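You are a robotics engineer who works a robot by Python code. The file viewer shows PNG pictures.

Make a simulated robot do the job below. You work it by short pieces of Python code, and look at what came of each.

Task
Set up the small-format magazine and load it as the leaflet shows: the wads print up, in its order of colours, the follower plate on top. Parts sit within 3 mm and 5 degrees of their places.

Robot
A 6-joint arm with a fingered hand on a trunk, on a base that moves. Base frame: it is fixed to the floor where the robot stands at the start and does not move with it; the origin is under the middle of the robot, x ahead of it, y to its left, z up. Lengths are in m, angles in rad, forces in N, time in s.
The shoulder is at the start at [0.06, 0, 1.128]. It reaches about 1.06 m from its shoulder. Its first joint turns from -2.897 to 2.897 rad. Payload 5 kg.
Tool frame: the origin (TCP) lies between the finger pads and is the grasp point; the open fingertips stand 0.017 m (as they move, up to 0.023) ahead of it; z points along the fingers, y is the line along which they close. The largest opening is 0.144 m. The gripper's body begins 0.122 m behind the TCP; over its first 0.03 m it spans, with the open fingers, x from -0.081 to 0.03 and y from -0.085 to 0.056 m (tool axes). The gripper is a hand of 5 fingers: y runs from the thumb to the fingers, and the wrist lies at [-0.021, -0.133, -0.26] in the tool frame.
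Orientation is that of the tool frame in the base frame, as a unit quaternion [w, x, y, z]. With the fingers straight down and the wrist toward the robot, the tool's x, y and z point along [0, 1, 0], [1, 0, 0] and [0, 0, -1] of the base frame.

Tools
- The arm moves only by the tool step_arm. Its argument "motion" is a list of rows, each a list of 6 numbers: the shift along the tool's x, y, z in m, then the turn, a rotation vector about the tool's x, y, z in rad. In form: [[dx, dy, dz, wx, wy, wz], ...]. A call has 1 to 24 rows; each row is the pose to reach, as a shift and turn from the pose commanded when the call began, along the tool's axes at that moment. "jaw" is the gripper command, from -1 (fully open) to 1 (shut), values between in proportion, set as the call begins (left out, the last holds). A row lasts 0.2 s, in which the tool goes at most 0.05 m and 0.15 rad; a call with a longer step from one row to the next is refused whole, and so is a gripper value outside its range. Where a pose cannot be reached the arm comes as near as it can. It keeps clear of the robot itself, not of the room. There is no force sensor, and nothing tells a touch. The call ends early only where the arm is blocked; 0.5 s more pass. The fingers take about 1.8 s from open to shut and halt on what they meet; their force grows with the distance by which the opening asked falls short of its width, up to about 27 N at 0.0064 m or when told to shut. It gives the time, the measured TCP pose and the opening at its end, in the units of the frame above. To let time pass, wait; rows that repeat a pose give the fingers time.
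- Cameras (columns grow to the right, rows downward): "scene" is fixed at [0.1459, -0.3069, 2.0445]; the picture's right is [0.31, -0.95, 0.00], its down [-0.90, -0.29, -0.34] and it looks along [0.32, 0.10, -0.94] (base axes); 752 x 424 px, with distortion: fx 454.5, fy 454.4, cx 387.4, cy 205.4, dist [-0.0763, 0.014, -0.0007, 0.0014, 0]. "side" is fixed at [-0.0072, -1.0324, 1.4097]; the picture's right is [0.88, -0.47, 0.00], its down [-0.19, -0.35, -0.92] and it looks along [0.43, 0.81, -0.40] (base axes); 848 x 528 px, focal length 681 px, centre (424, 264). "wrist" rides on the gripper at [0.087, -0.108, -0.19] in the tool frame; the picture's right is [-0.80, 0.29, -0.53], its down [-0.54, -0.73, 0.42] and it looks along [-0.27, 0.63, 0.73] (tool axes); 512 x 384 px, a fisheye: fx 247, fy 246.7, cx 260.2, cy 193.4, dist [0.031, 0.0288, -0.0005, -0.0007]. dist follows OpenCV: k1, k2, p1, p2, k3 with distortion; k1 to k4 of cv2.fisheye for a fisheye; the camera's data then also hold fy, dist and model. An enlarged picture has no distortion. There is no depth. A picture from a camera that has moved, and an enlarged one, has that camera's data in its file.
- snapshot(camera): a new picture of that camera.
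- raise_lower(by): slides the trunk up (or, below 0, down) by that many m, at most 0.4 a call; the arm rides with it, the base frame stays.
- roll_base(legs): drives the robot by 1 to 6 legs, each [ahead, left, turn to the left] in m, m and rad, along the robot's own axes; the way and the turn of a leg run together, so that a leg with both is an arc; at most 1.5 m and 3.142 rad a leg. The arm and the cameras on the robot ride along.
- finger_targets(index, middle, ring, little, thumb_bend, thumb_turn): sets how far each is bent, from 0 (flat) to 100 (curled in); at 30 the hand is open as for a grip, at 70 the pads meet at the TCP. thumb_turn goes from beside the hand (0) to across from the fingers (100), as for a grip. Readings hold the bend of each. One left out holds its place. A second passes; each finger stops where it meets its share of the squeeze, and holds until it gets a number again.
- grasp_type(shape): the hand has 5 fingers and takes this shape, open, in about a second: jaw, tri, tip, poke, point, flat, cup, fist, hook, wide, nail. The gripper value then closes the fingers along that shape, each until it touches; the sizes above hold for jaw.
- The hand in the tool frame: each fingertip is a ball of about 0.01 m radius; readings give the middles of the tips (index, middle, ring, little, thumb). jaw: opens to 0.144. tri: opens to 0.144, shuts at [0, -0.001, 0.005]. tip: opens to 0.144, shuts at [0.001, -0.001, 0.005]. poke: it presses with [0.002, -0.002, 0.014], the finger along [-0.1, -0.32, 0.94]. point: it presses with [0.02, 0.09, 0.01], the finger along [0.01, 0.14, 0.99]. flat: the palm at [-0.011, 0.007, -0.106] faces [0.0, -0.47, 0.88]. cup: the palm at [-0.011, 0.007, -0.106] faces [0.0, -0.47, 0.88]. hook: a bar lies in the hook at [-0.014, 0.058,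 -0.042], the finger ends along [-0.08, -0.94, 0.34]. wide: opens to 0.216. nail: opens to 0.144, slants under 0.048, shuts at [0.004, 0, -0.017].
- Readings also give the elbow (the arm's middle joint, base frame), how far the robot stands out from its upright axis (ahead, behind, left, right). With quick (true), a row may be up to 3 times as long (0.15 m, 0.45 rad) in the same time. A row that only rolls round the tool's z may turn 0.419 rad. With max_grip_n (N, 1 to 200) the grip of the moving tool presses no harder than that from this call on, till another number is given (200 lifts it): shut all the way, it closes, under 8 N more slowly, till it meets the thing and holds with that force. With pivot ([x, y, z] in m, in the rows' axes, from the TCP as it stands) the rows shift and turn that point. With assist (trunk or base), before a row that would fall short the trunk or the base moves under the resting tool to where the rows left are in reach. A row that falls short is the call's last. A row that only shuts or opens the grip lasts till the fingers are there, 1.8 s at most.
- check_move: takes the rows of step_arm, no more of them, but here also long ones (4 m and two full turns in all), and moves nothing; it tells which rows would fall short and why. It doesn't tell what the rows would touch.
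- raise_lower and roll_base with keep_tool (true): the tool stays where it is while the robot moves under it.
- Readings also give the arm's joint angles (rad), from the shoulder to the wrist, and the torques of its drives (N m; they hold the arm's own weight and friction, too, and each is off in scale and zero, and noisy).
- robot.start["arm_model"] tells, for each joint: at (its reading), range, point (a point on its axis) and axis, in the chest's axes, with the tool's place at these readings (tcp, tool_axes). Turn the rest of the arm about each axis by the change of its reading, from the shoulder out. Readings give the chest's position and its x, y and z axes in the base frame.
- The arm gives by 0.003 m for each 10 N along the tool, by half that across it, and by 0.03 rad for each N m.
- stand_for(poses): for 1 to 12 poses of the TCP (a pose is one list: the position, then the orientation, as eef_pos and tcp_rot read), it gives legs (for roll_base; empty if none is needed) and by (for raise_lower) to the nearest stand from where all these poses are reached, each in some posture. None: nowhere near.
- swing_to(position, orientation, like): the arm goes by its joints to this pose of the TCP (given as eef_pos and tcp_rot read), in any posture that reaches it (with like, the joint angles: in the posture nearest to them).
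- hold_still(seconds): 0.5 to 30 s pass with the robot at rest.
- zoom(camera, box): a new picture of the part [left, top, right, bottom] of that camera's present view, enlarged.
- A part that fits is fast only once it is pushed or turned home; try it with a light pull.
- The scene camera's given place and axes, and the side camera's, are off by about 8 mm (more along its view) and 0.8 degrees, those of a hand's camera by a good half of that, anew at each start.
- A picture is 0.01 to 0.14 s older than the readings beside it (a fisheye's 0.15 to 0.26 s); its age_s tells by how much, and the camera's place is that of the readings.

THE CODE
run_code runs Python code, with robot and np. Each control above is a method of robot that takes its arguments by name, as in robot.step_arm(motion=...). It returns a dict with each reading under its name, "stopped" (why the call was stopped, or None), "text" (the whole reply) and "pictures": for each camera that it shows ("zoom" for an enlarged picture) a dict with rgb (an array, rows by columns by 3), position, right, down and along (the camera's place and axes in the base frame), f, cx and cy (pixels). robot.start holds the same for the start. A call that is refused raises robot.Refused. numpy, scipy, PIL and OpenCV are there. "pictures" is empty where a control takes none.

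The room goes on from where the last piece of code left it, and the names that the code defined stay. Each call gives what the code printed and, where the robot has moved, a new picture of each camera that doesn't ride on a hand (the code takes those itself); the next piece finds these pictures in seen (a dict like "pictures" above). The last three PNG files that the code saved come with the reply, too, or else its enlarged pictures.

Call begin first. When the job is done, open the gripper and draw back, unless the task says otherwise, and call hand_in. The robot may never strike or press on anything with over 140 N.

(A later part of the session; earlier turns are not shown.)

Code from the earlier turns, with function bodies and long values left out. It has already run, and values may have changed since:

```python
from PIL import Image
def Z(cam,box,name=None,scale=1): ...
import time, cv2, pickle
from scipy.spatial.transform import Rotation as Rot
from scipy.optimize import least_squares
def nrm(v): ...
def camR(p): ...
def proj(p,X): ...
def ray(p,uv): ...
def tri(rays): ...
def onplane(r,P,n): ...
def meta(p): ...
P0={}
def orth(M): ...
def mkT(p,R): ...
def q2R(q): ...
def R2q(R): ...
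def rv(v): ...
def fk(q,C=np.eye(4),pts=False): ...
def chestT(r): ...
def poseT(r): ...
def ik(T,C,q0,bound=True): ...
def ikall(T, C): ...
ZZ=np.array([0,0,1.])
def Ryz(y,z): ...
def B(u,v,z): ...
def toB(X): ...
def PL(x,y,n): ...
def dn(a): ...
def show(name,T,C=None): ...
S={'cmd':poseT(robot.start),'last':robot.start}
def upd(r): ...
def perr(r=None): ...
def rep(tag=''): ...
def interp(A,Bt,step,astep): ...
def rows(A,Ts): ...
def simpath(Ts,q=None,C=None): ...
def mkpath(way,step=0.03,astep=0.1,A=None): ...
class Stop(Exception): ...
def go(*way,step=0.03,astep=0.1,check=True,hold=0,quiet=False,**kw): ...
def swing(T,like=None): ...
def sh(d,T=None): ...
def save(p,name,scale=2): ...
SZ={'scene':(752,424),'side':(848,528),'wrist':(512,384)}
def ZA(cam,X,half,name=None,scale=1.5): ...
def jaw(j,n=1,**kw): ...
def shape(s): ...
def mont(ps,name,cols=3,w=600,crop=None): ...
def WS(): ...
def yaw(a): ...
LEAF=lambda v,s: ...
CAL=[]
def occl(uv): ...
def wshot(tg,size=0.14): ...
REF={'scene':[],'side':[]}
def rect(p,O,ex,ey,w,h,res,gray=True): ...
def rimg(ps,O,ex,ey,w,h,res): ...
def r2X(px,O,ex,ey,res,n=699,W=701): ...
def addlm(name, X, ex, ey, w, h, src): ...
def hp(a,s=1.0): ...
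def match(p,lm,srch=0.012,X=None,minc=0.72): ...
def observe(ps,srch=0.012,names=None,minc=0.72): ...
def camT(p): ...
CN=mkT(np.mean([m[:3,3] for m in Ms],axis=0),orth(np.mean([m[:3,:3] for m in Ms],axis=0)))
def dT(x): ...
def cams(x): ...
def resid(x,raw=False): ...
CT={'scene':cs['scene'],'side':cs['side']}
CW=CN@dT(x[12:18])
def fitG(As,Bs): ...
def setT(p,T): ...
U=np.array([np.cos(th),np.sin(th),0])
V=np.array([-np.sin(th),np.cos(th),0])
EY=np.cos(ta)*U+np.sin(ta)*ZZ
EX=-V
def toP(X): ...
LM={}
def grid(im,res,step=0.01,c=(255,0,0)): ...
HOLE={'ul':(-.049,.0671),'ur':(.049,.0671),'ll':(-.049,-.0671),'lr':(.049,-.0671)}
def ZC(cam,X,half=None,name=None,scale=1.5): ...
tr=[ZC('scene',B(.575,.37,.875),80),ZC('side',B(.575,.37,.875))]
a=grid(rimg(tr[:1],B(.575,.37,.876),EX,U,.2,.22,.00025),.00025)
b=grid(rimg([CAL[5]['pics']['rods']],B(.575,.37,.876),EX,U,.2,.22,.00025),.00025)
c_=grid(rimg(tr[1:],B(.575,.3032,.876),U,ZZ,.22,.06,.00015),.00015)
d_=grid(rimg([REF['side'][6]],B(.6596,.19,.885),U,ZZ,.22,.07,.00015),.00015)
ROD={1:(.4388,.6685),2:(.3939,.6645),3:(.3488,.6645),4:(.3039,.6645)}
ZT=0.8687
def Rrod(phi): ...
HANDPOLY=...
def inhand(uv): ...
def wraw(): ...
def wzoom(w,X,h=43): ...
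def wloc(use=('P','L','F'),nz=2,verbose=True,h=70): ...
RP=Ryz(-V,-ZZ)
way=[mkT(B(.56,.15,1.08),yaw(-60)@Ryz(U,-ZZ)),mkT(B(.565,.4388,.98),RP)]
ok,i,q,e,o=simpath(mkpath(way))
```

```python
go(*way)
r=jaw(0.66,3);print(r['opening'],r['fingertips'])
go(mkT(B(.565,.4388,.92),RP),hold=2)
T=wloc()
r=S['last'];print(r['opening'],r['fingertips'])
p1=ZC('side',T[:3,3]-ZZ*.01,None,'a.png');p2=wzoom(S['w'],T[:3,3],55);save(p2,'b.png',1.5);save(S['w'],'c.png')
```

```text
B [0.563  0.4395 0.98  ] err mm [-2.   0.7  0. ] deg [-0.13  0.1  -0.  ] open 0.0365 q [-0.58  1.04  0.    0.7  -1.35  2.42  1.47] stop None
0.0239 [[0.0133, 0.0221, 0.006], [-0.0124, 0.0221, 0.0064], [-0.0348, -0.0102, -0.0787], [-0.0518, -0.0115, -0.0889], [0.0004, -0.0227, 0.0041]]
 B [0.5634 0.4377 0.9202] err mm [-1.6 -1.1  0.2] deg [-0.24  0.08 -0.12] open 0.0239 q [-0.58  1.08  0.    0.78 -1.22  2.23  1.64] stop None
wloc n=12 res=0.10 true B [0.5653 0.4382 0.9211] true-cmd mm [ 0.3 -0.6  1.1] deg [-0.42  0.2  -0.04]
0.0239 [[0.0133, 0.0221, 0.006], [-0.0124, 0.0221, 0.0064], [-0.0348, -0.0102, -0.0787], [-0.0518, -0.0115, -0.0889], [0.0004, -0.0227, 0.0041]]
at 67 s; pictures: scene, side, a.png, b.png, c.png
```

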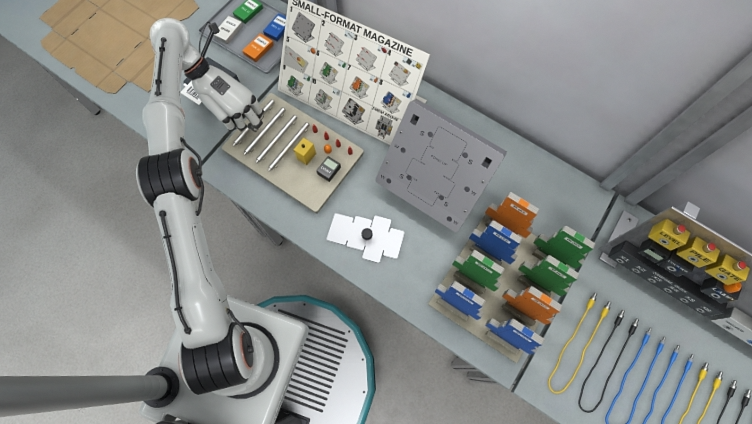

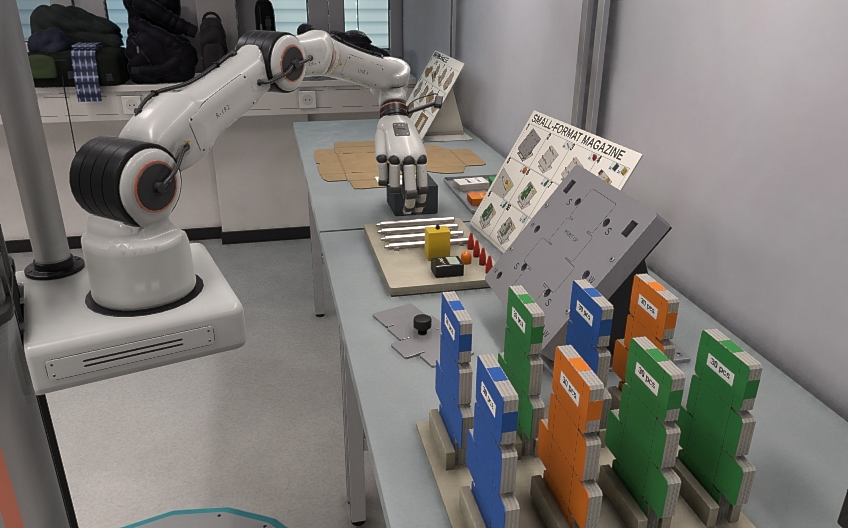

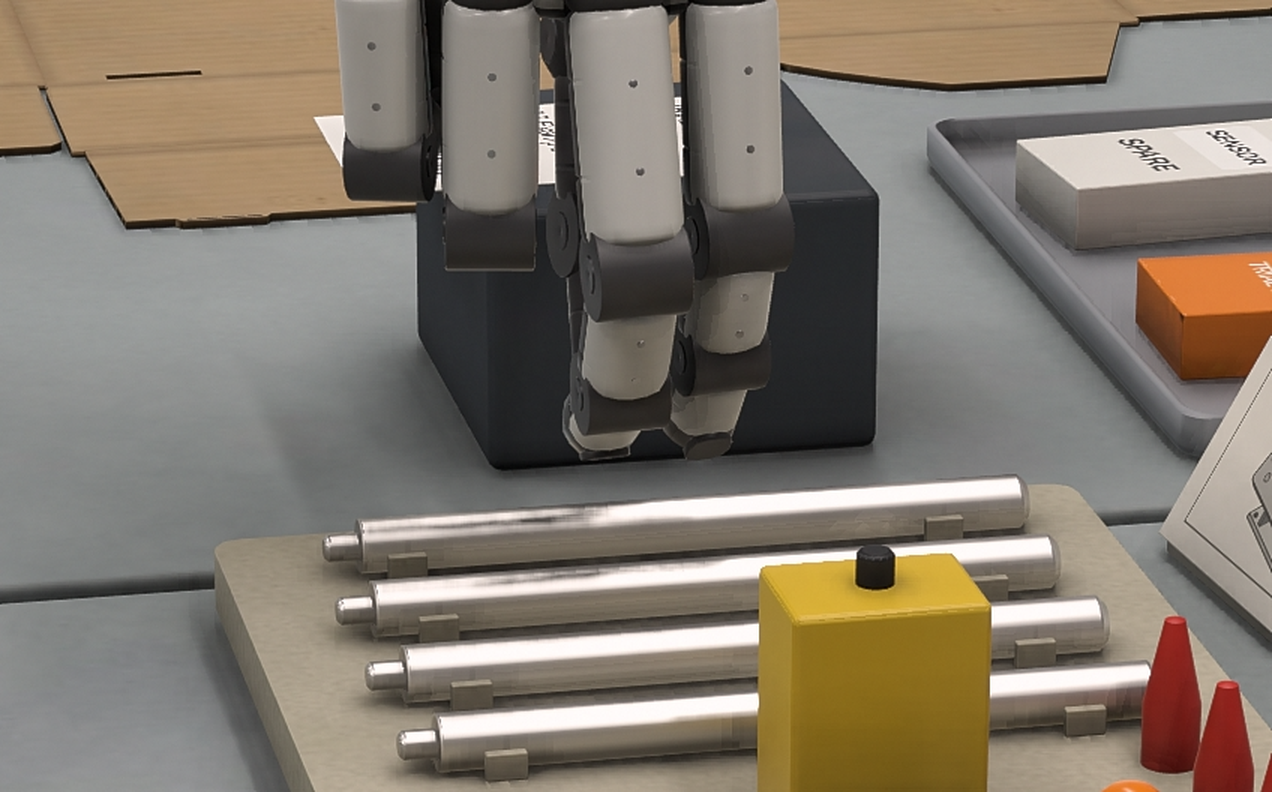

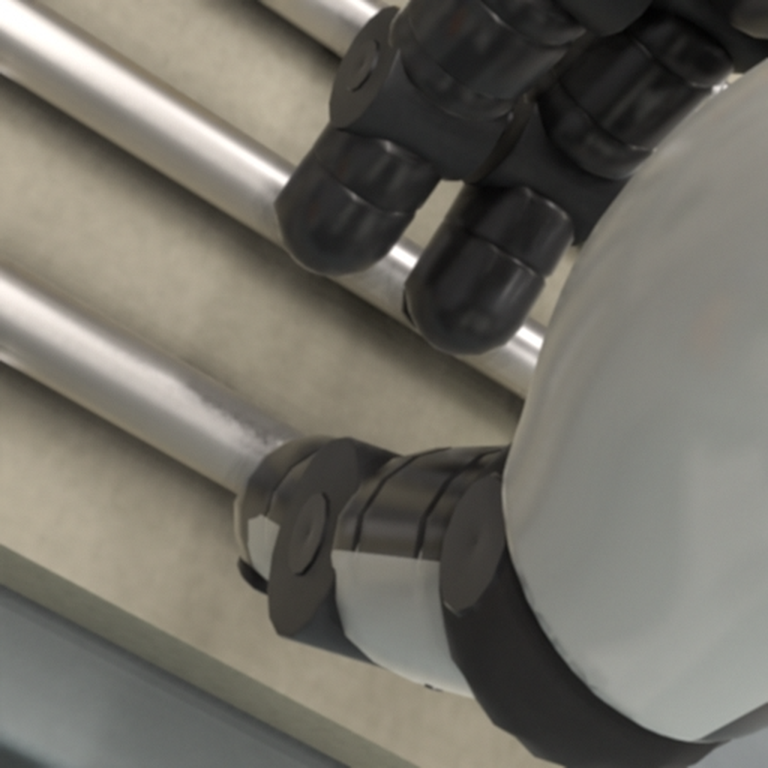

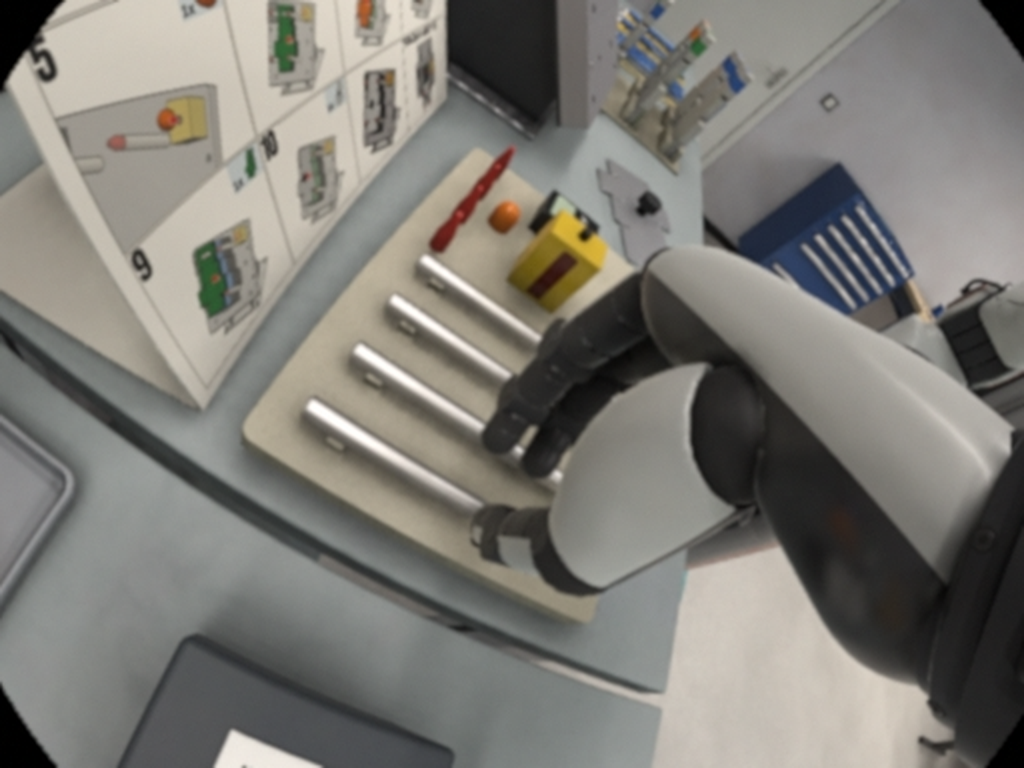

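```python
def corr(Tgoal,T=None,gain=1.0):
    # command that brings the true pose T to Tgoal
    T=S['T'] if T is None else T;C=S['cmd']
    dR=Rot.from_matrix(Tgoal[:3,:3]@T[:3,:3].T).as_rotvec()
    return mkT(C[:3,3]+(Tgoal[:3,3]-T[:3,3])*gain,rv(dR*gain)@C[:3,:3])
tq0=np.array(S['last']['joint torques'])
go(corr(mkT(B(.565,.4388,.895),RP)),step=.008,hold=1)
T=wloc()
go(corr(mkT(B(.565,.4388,.8865),RP)),step=.003,hold=2)
T=wloc();r=S['last'];print(r['opening'],r['fingertips'],r['joint torques'],tq0)
p1=ZC('side',T[:3,3]-ZZ*.01);p2=wzoom(S['w'],T[:3,3],43);mont([p1,p2],'a.png',2,800)
```

```text
B [0.5636 0.4375 0.8936] err mm [-1.  -1.9 -0.3] deg [ 0.17  0.16 -0.04] open 0.0239 q [-0.58  1.1   0.    0.81 -1.15  2.15  1.72] stop None
wloc n=11 res=0.13 true B [0.5639 0.4391 0.8943] true-cmd mm [-0.8 -0.3  0.5] deg [ 0.01  0.29 -0.  ]
 B [0.5662 0.439  0.8868] err mm [ 0.4 -0.1  0.8] deg [-0.05 -0.06  0.1 ] open 0.0242 q [-0.58  1.12  0.    0.79 -1.16  2.15  1.72] stop None
wloc n=11 res=0.13 true B [0.5659 0.4392 0.8882] true-cmd mm [0.1 0.2 2.2] deg [0.03 0.06 0.04]
0.0242 [[0.0133, 0.0221, 0.006], [-0.0124, 0.0221, 0.0064], [-0.0348, -0.0102, -0.0787], [-0.0518, -0.0115, -0.0889], [-0.0004, -0.0235, 0.0044]] [-0.43, -36.84, -0.73, -11.2, -2.16, -0.14, 0.32] [ -0.26 -38.81  -0.38 -11.33  -2.1   -0.28   0.42]
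at 69 s; pictures: scene, side, a.png
```

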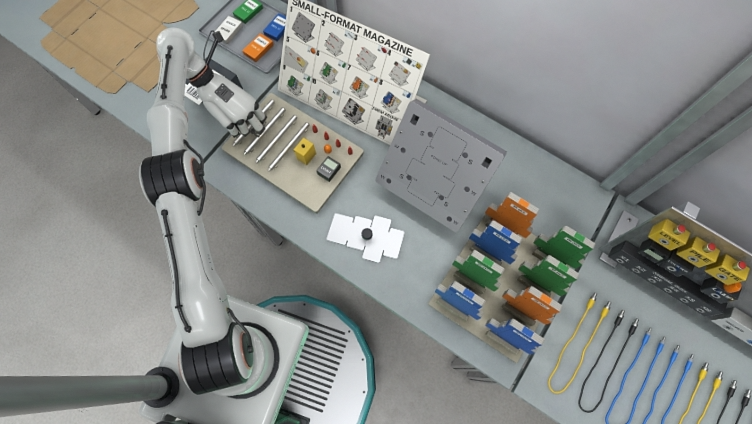

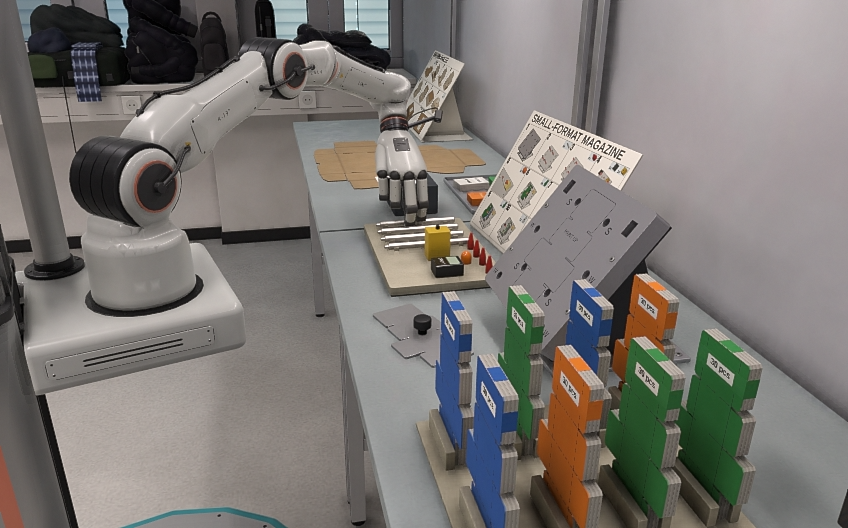

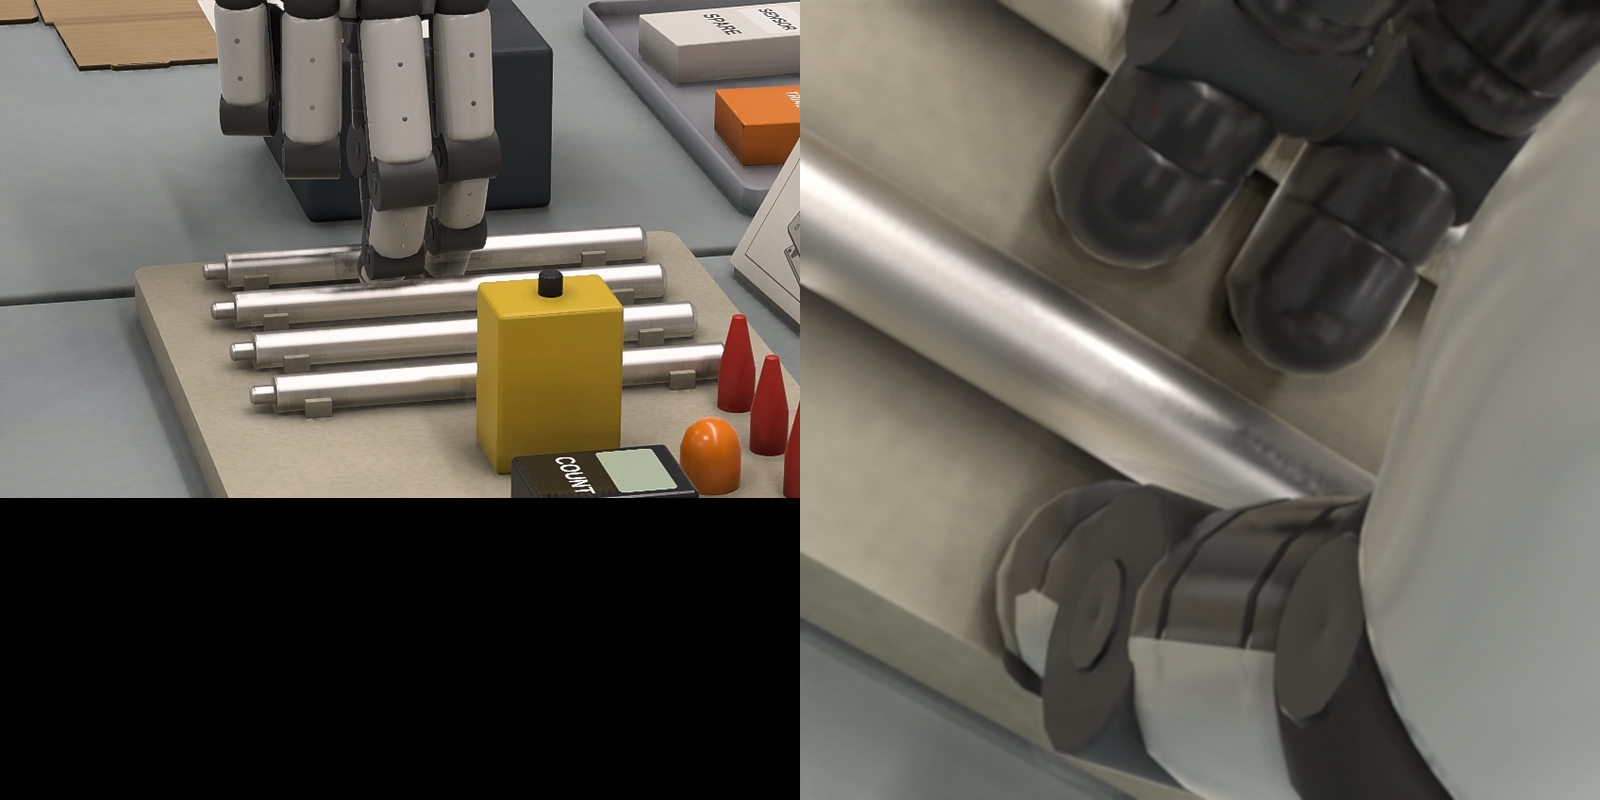

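```python
r=jaw(1,2,max_grip_n=15);print(r['opening'],r['fingertips'],r['joint torques'])
pa=wzoom(wraw()[0],S['cmd'][:3,3],43)
go(sh(ZZ*.02),step=.004,hold=2);r=S['last'];print(r['opening'],r['fingertips'],r['joint torques'])
T=wloc()
p1=ZC('side',T[:3,3]-ZZ*.01);p2=wzoom(S['w'],T[:3,3],43);mont([pa,p2],'a.png',2,600);save(p1,'b.png',1.5)
```

```text
0.0053 [[0.0137, 0.0128, 0.0065], [-0.0119, 0.0134, 0.0062], [-0.0348, -0.0102, -0.0787], [-0.0518, -0.0115, -0.0889], [-0.0003, -0.0173, 0.0052]] [-1.38, -35.31, -0.62, -10.86, -0.93, -0.32, 0.26]
 B [0.5663 0.4386 0.9064] err mm [ 0.5 -0.4  0.4] deg [ 0.06 -0.05 -0.01] open 0.0 q [-0.58  1.1   0.    0.78 -1.19  2.19  1.68] stop None
0.0 [[0.012, 0.0055, 0.0049], [-0.0133, 0.0038, 0.005], [-0.0352, -0.0099, -0.0827], [-0.0511, -0.0101, -0.093], [0.0, -0.0068, 0.0028]] [-0.69, -38.68, -0.78, -11.85, -2.28, -0.19, 0.45]
wloc n=12 res=0.07 true B [0.5667 0.4392 0.9061] true-cmd mm [0.9 0.1 0. ] deg [-0.04  0.06  0.01]
at 72 s; pictures: scene, side, a.png, b.png
```

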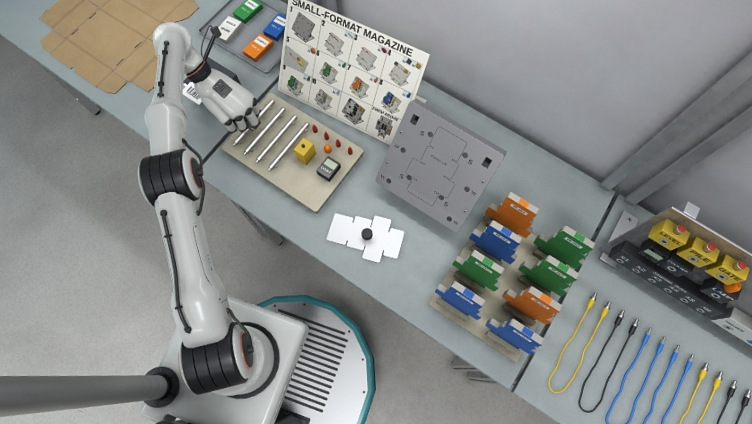

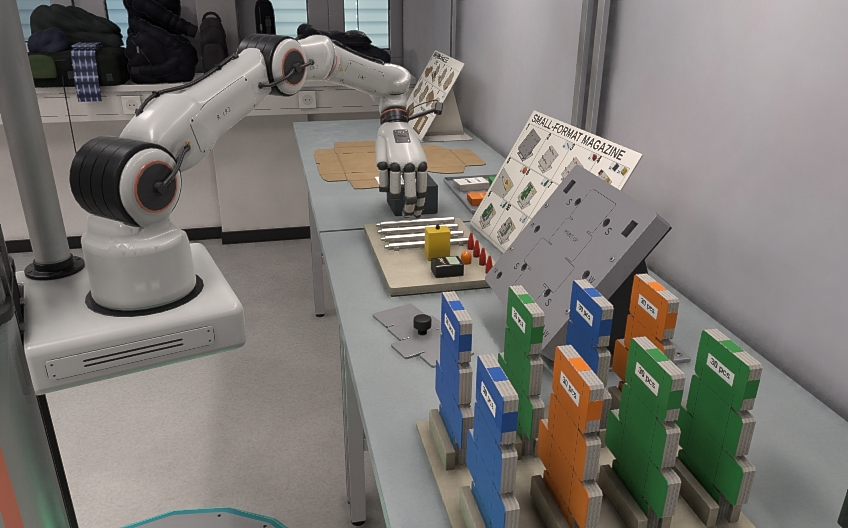

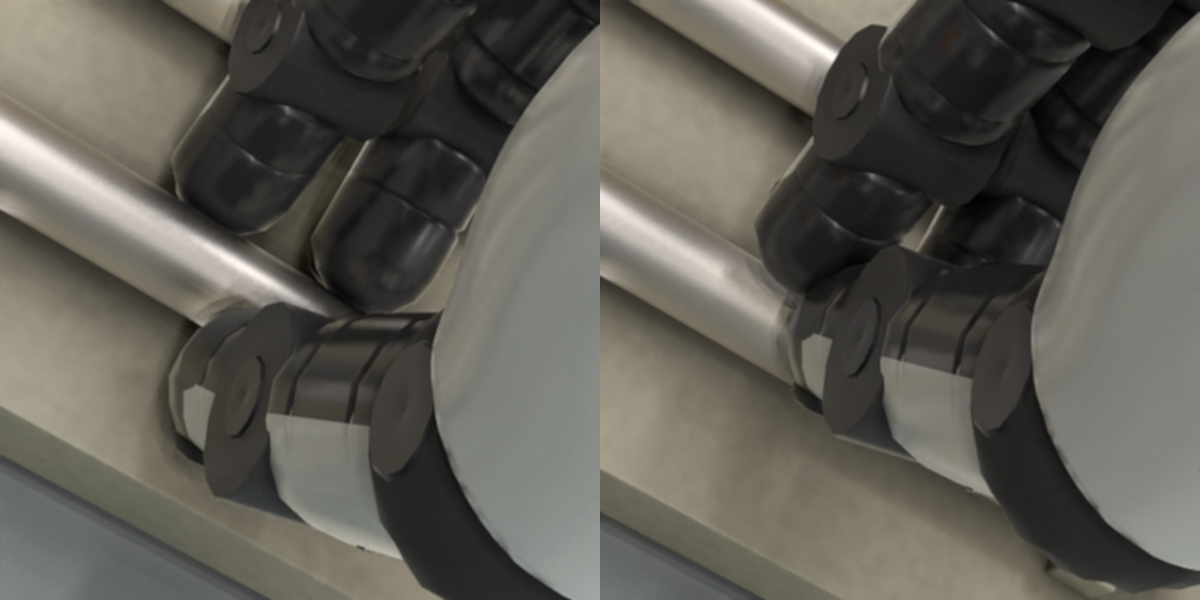

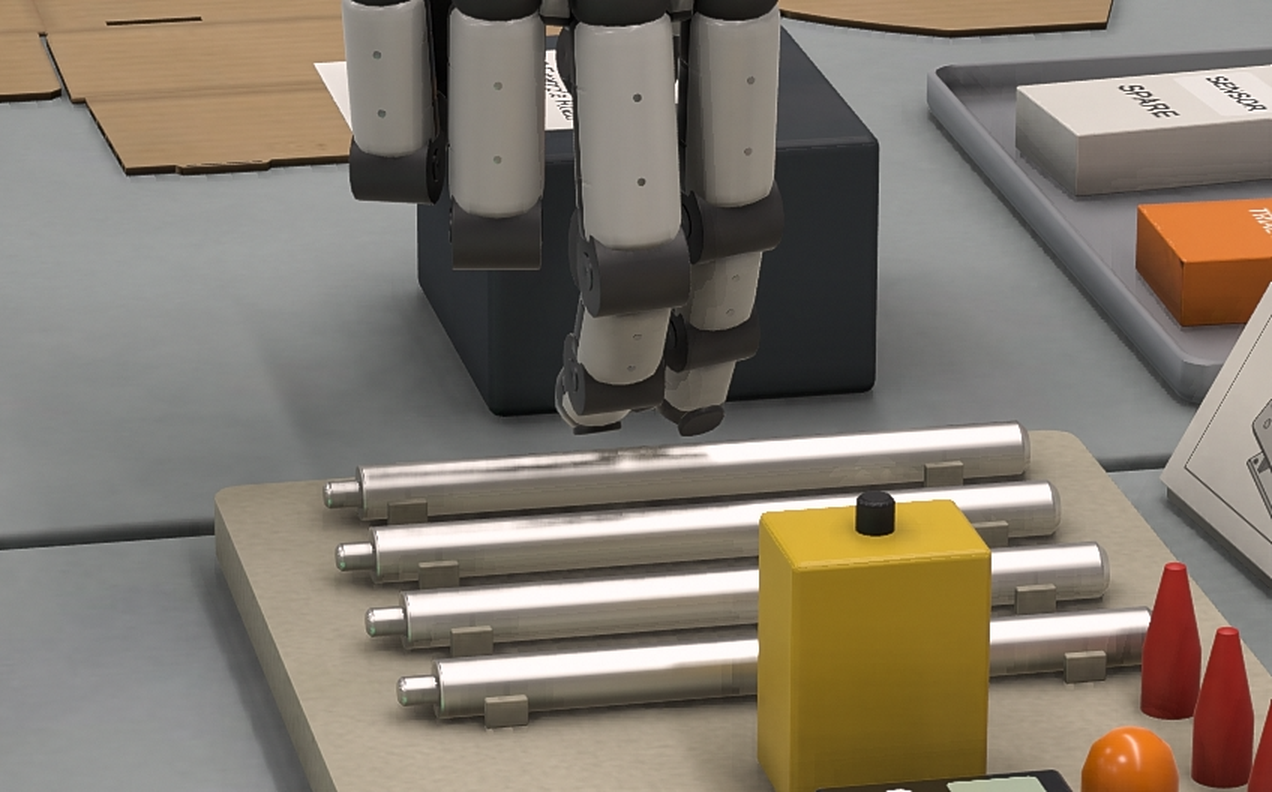

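```python
r=jaw(0.66,3)
a=grid(rimg([P0['sc_tray'],tr[0]],B(.56,.30,ZT),EX,U,.36,.26,.0003),.0003)
Image.fromarray(a).save('a.png')
a=grid(rimg([P0['si_tray']],B(.46,.28,ZT),EX,U,.36,.1,.0003),.0003)
Image.fromarray(a).save('b.png')
print(r['opening'],r['fingertips'])
```

```text
0.0231 [[0.0117, 0.0221, 0.0052], [-0.0127, 0.0218, 0.006], [-0.035, -0.0097, -0.0782], [-0.0507, -0.0112, -0.0876], [0.0001, -0.0242, 0.0048]]
at 74 s; pictures: scene, side, a.png, b.png
```

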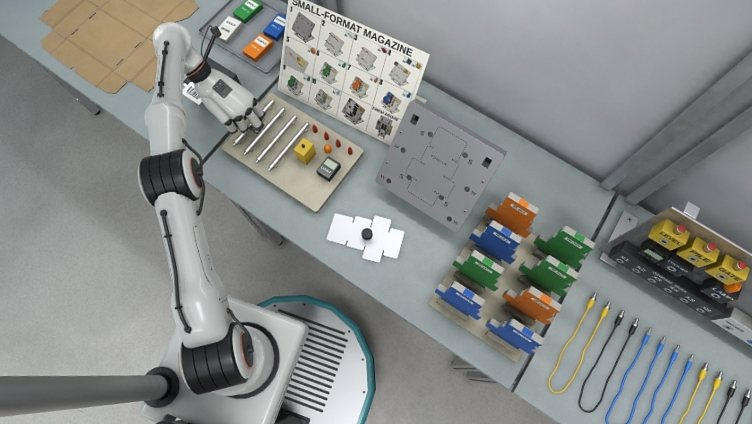

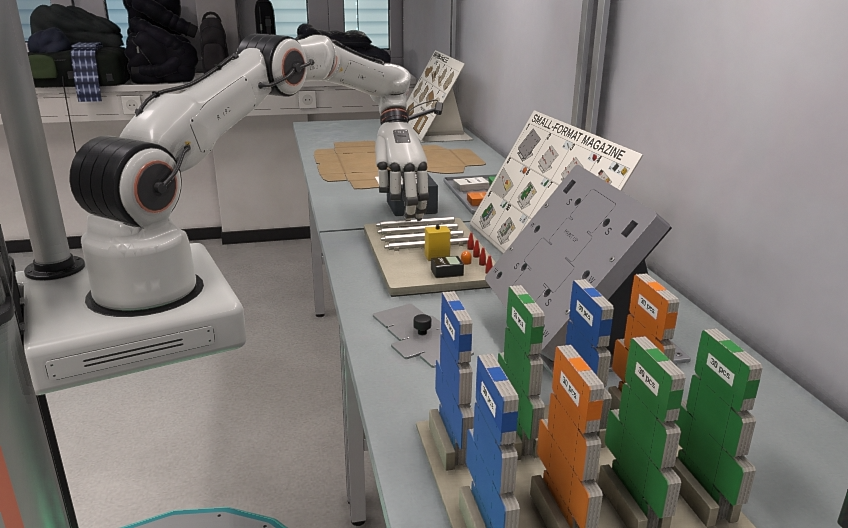

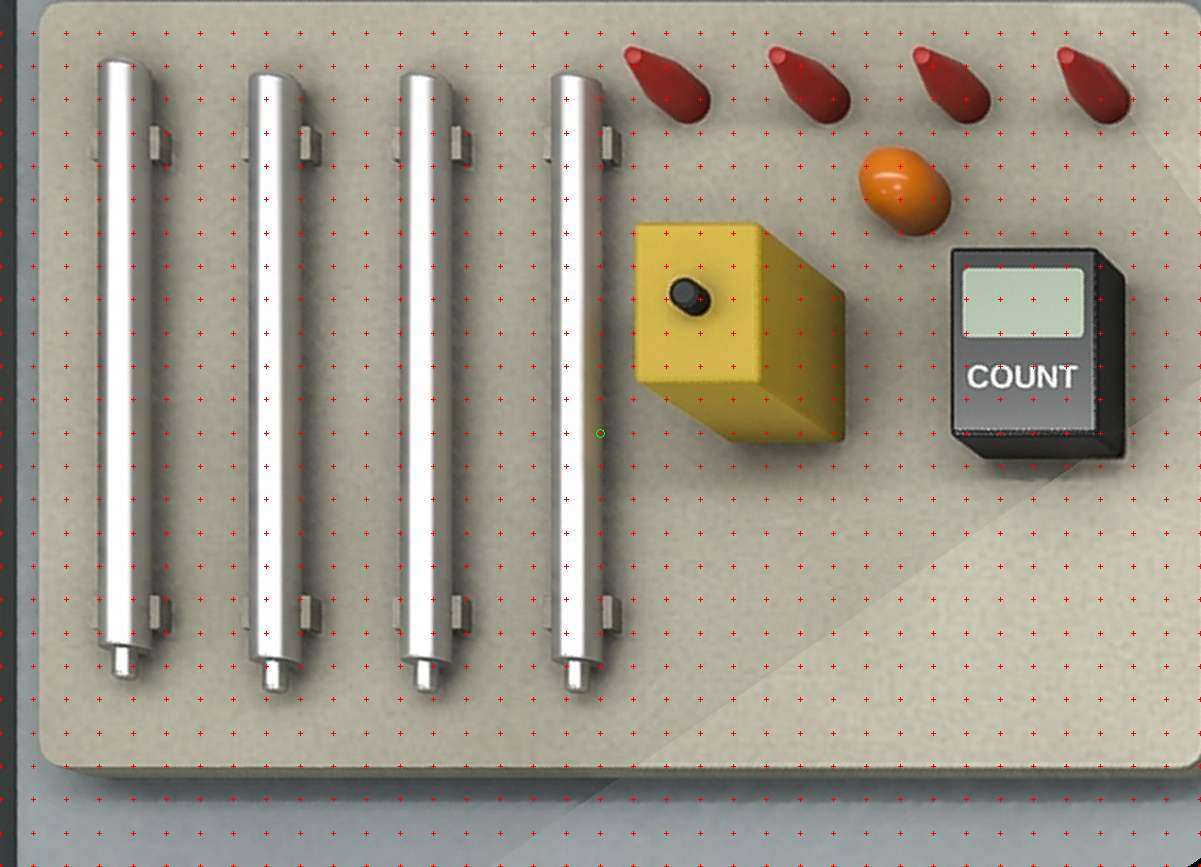

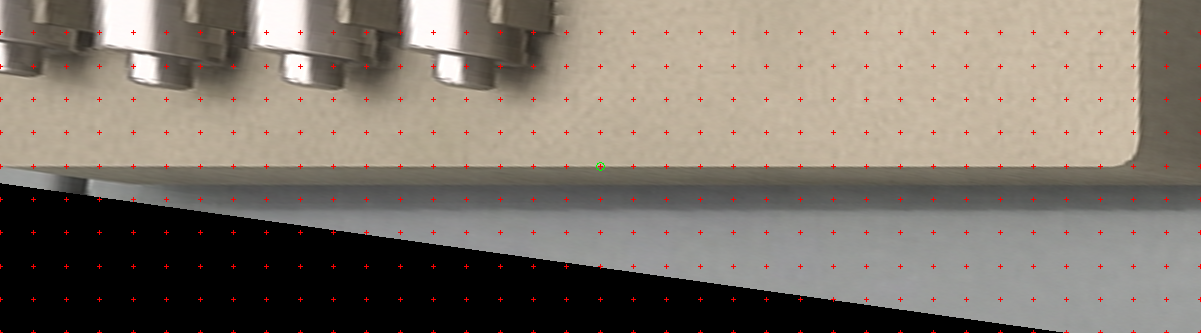

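```python
def at(u,v,z,R=None): return mkT(B(u,v,z),RP if R is None else R)
v1=ROD[1][0]
go(at(.614,v1,.906));go(at(.614,v1,.8885),step=.004,hold=1)
T=wloc(nz=1)
r=jaw(1,2,max_grip_n=6);print(r['opening'],r['fingertips'])
go(at(.533,v1,.8885),step=.006,hold=1);r=S['last'];print(r['opening'],r['fingertips'],r['joint torques'])
p1=ZC('side',B(.5,v1,.88),None,'a.png')
```

```text
B [0.6106 0.4395 0.9031] err mm [-3.4  0.7 -2.9] deg [ 0.11  0.02 -0.  ] open 0.0231 q [-0.54  1.44  0.    0.16 -1.58  2.66  1.17] stop None
 B [0.6114 0.4386 0.888 ] err mm [-2.6 -0.2 -0.5] deg [-0.08 -0.24  0.11] open 0.0231 q [-0.54  1.36  0.    0.34 -1.4   2.44  1.39] stop None
wloc n=3 res=0.10 true B [0.6093 0.4401 0.8894] true-cmd mm [-4.7  1.3  0.9] deg [ 0.07 -0.05  0.3 ]
0.0079 [[0.011, 0.014, 0.0064], [-0.0118, 0.0151, 0.0058], [-0.0347, -0.0101, -0.0837], [-0.05, -0.0108, -0.0936], [-0.0002, -0.0139, 0.0045]]
 B [0.5279 0.4378 0.8888] err mm [-5.1 -1.   0.3] deg [ 0.05 -0.34  0.11] open 0.0071 q [-0.62  1.01  0.    0.98 -1.08  2.05  1.84] stop None
0.0071 [[0.011, 0.014, 0.0064], [-0.0122, 0.0141, 0.0067], [-0.0362, -0.0079, -0.0895], [-0.0527, -0.009, -0.097], [0.0018, -0.0138, 0.0039]] [-0.22, -36.46, -0.46, -10.54, -1.9, 0.45, 0.24]
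at 81 s; pictures: scene, side, a.png
```

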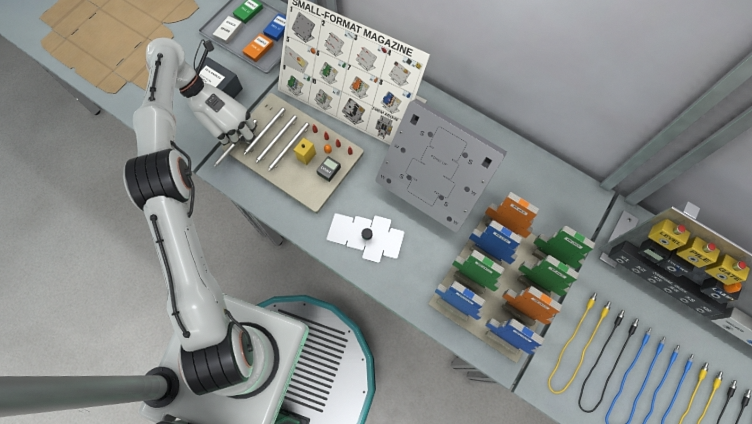

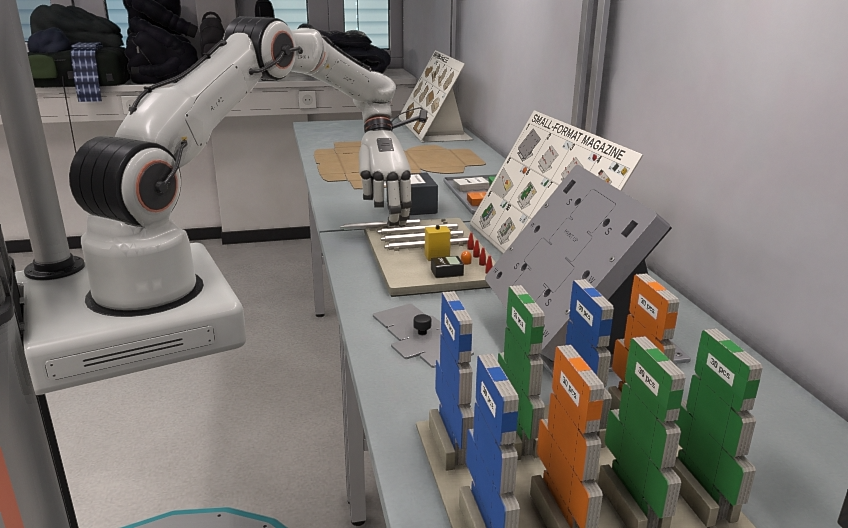

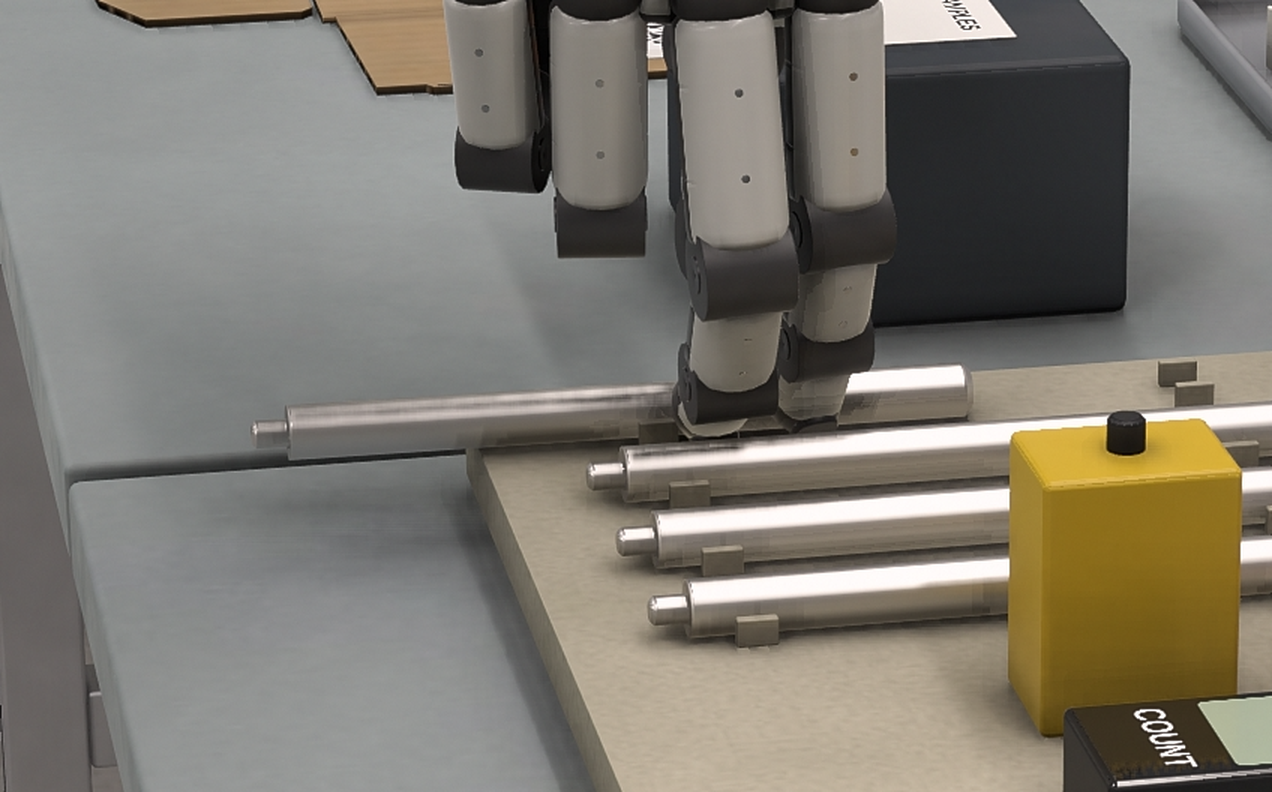

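```python
def sync(**kw):
    T=wloc(**kw);S['cmd']=T.copy();return T
r=jaw(0.66,2)
go(sh(ZZ*.03),step=.008,hold=1);sync()
go(at(.432,v1,.915),hold=1)
p=ZC('scene',B(.49,v1,.876))
T=sync()
Image.fromarray(grid(rimg([p],B(.49,v1,.8757),U,V,.22,.08,.0002),.0002)).save('a.png')
```

```text
B [0.5282 0.4394 0.9183] err mm [-4.8  0.6 -0.2] deg [ 0.03 -0.23  0.11] open 0.0227 q [-0.62  0.98  0.    0.97 -1.12  2.12  1.78] stop None
wloc n=13 res=0.11 true B [0.5287 0.4389 0.9166] true-cmd mm [-4.3  0.1 -1.9] deg [ 0.1  -0.12  0.13]
 B [0.4343 0.4381 0.9179] err mm [ 2.3 -0.7  2.9] deg [ 0.05 -0.34  0.11] open 0.0228 q [-0.73  0.79  0.    1.3  -0.98  1.96  2.01] stop None
wloc n=20 res=0.12 true B [0.4346 0.4382 0.9172] true-cmd mm [ 2.6 -0.6  2.2] deg [ 0.09 -0.59  0.14]
at 85 s; pictures: scene, side, a.png
```

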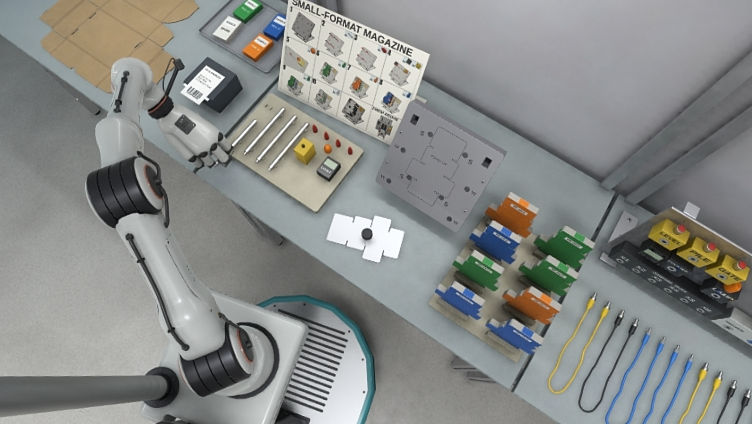

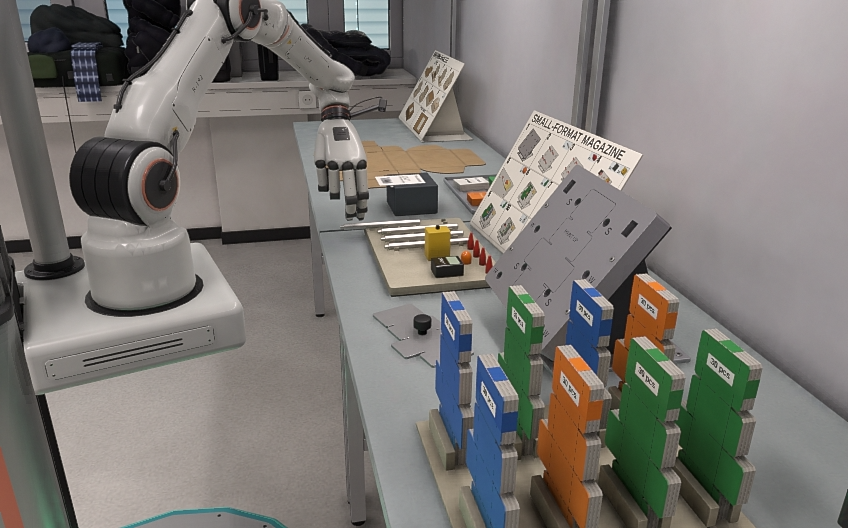

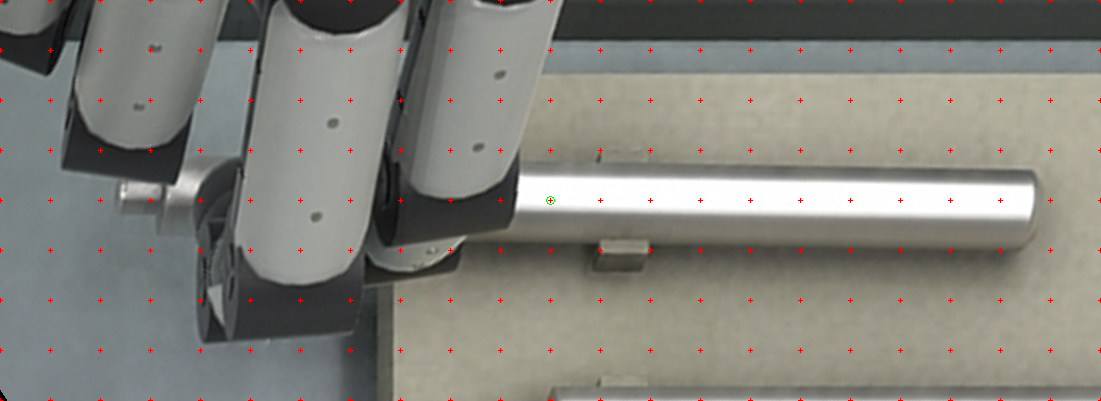

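```python
go(at(.433,.4395,.8805),step=.006,hold=1)
T=sync(nz=1)
r=jaw(1,2,max_grip_n=8);print(r['opening'],r['fingertips'])
go(at(.409,.4395,.8805),step=.004,hold=1)
r=jaw(0.66,2)
go(at(.433,.4395,.8805),step=.005,hold=1)
T=sync(nz=1)
tq0=np.array(S['last']['joint torques'])
r=jaw(1,3,max_grip_n=20);print(r['opening'],r['fingertips'])
go(sh(ZZ*.015),step=.003,hold=2);r=S['last'];print(r['opening'],r['fingertips'],r['joint torques'],tq0)
p1=ZC('side',B(.47,v1,.89),None,'a.png')
```

```text
B [0.4306 0.4398 0.8799] err mm [-2.4  0.3 -0.6] deg [-0.05  0.34 -0.23] open 0.0228 q [-0.74  0.85  0.    1.29 -0.93  1.9   2.06] stop None
wloc n=5 res=0.17 true B [0.4288 0.4425 0.8819] true-cmd mm [-4.2  3.   1.4] deg [-0.08  0.5   0.09]
0.0102 [[0.0136, 0.0134, 0.0058], [-0.0123, 0.0143, 0.0051], [-0.0361, -0.0091, -0.0893], [-0.0507, -0.0096, -0.0963], [-0.0002, -0.0157, 0.0037]]
 B [0.41   0.4374 0.8777] err mm [ 1.  -2.1 -2.8] deg [-0.05  0.34 -0.12] open 0.0104 q [-0.76  0.82  0.    1.36 -0.91  1.87  2.11] stop None
 B [0.4346 0.4357 0.8777] err mm [ 1.6 -3.8 -2.8] deg [ 0.    0.   -0.23] open 0.0242 q [-0.73  0.85  0.    1.31 -0.93  1.88  2.07] stop None
wloc n=5 res=0.11 true B [0.4331 0.4362 0.8789] true-cmd mm [ 0.1 -3.3 -1.6] deg [0.1  0.22 0.11]
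0.0105 [[0.0118, 0.0131, 0.0051], [-0.0119, 0.0149, 0.0052], [-0.0345, -0.0089, -0.0886], [-0.0527, -0.0089, -0.0981], [0.0, -0.0139, 0.0023]]
 B [0.4338 0.4352 0.8912] err mm [ 0.7 -1.  -2.7] deg [ 0.01 -0.21 -0.34] open 0.0105 q [-0.73  0.82  0.    1.31 -0.95  1.92  2.05] stop None
0.0105 [[0.0118, 0.0131, 0.0051], [-0.0119, 0.0149, 0.0052], [-0.036, -0.0078, -0.0921], [-0.0526, -0.0074, -0.0999], [0.0, -0.0139, 0.0023]] [-0.59, -33.56, -0.34, -10.7, -1.71, 0.73, 0.39] [ -0.68 -34.92  -0.99 -10.34  -1.49   0.49   0.36]
at 97 s; pictures: scene, side, a.png
```

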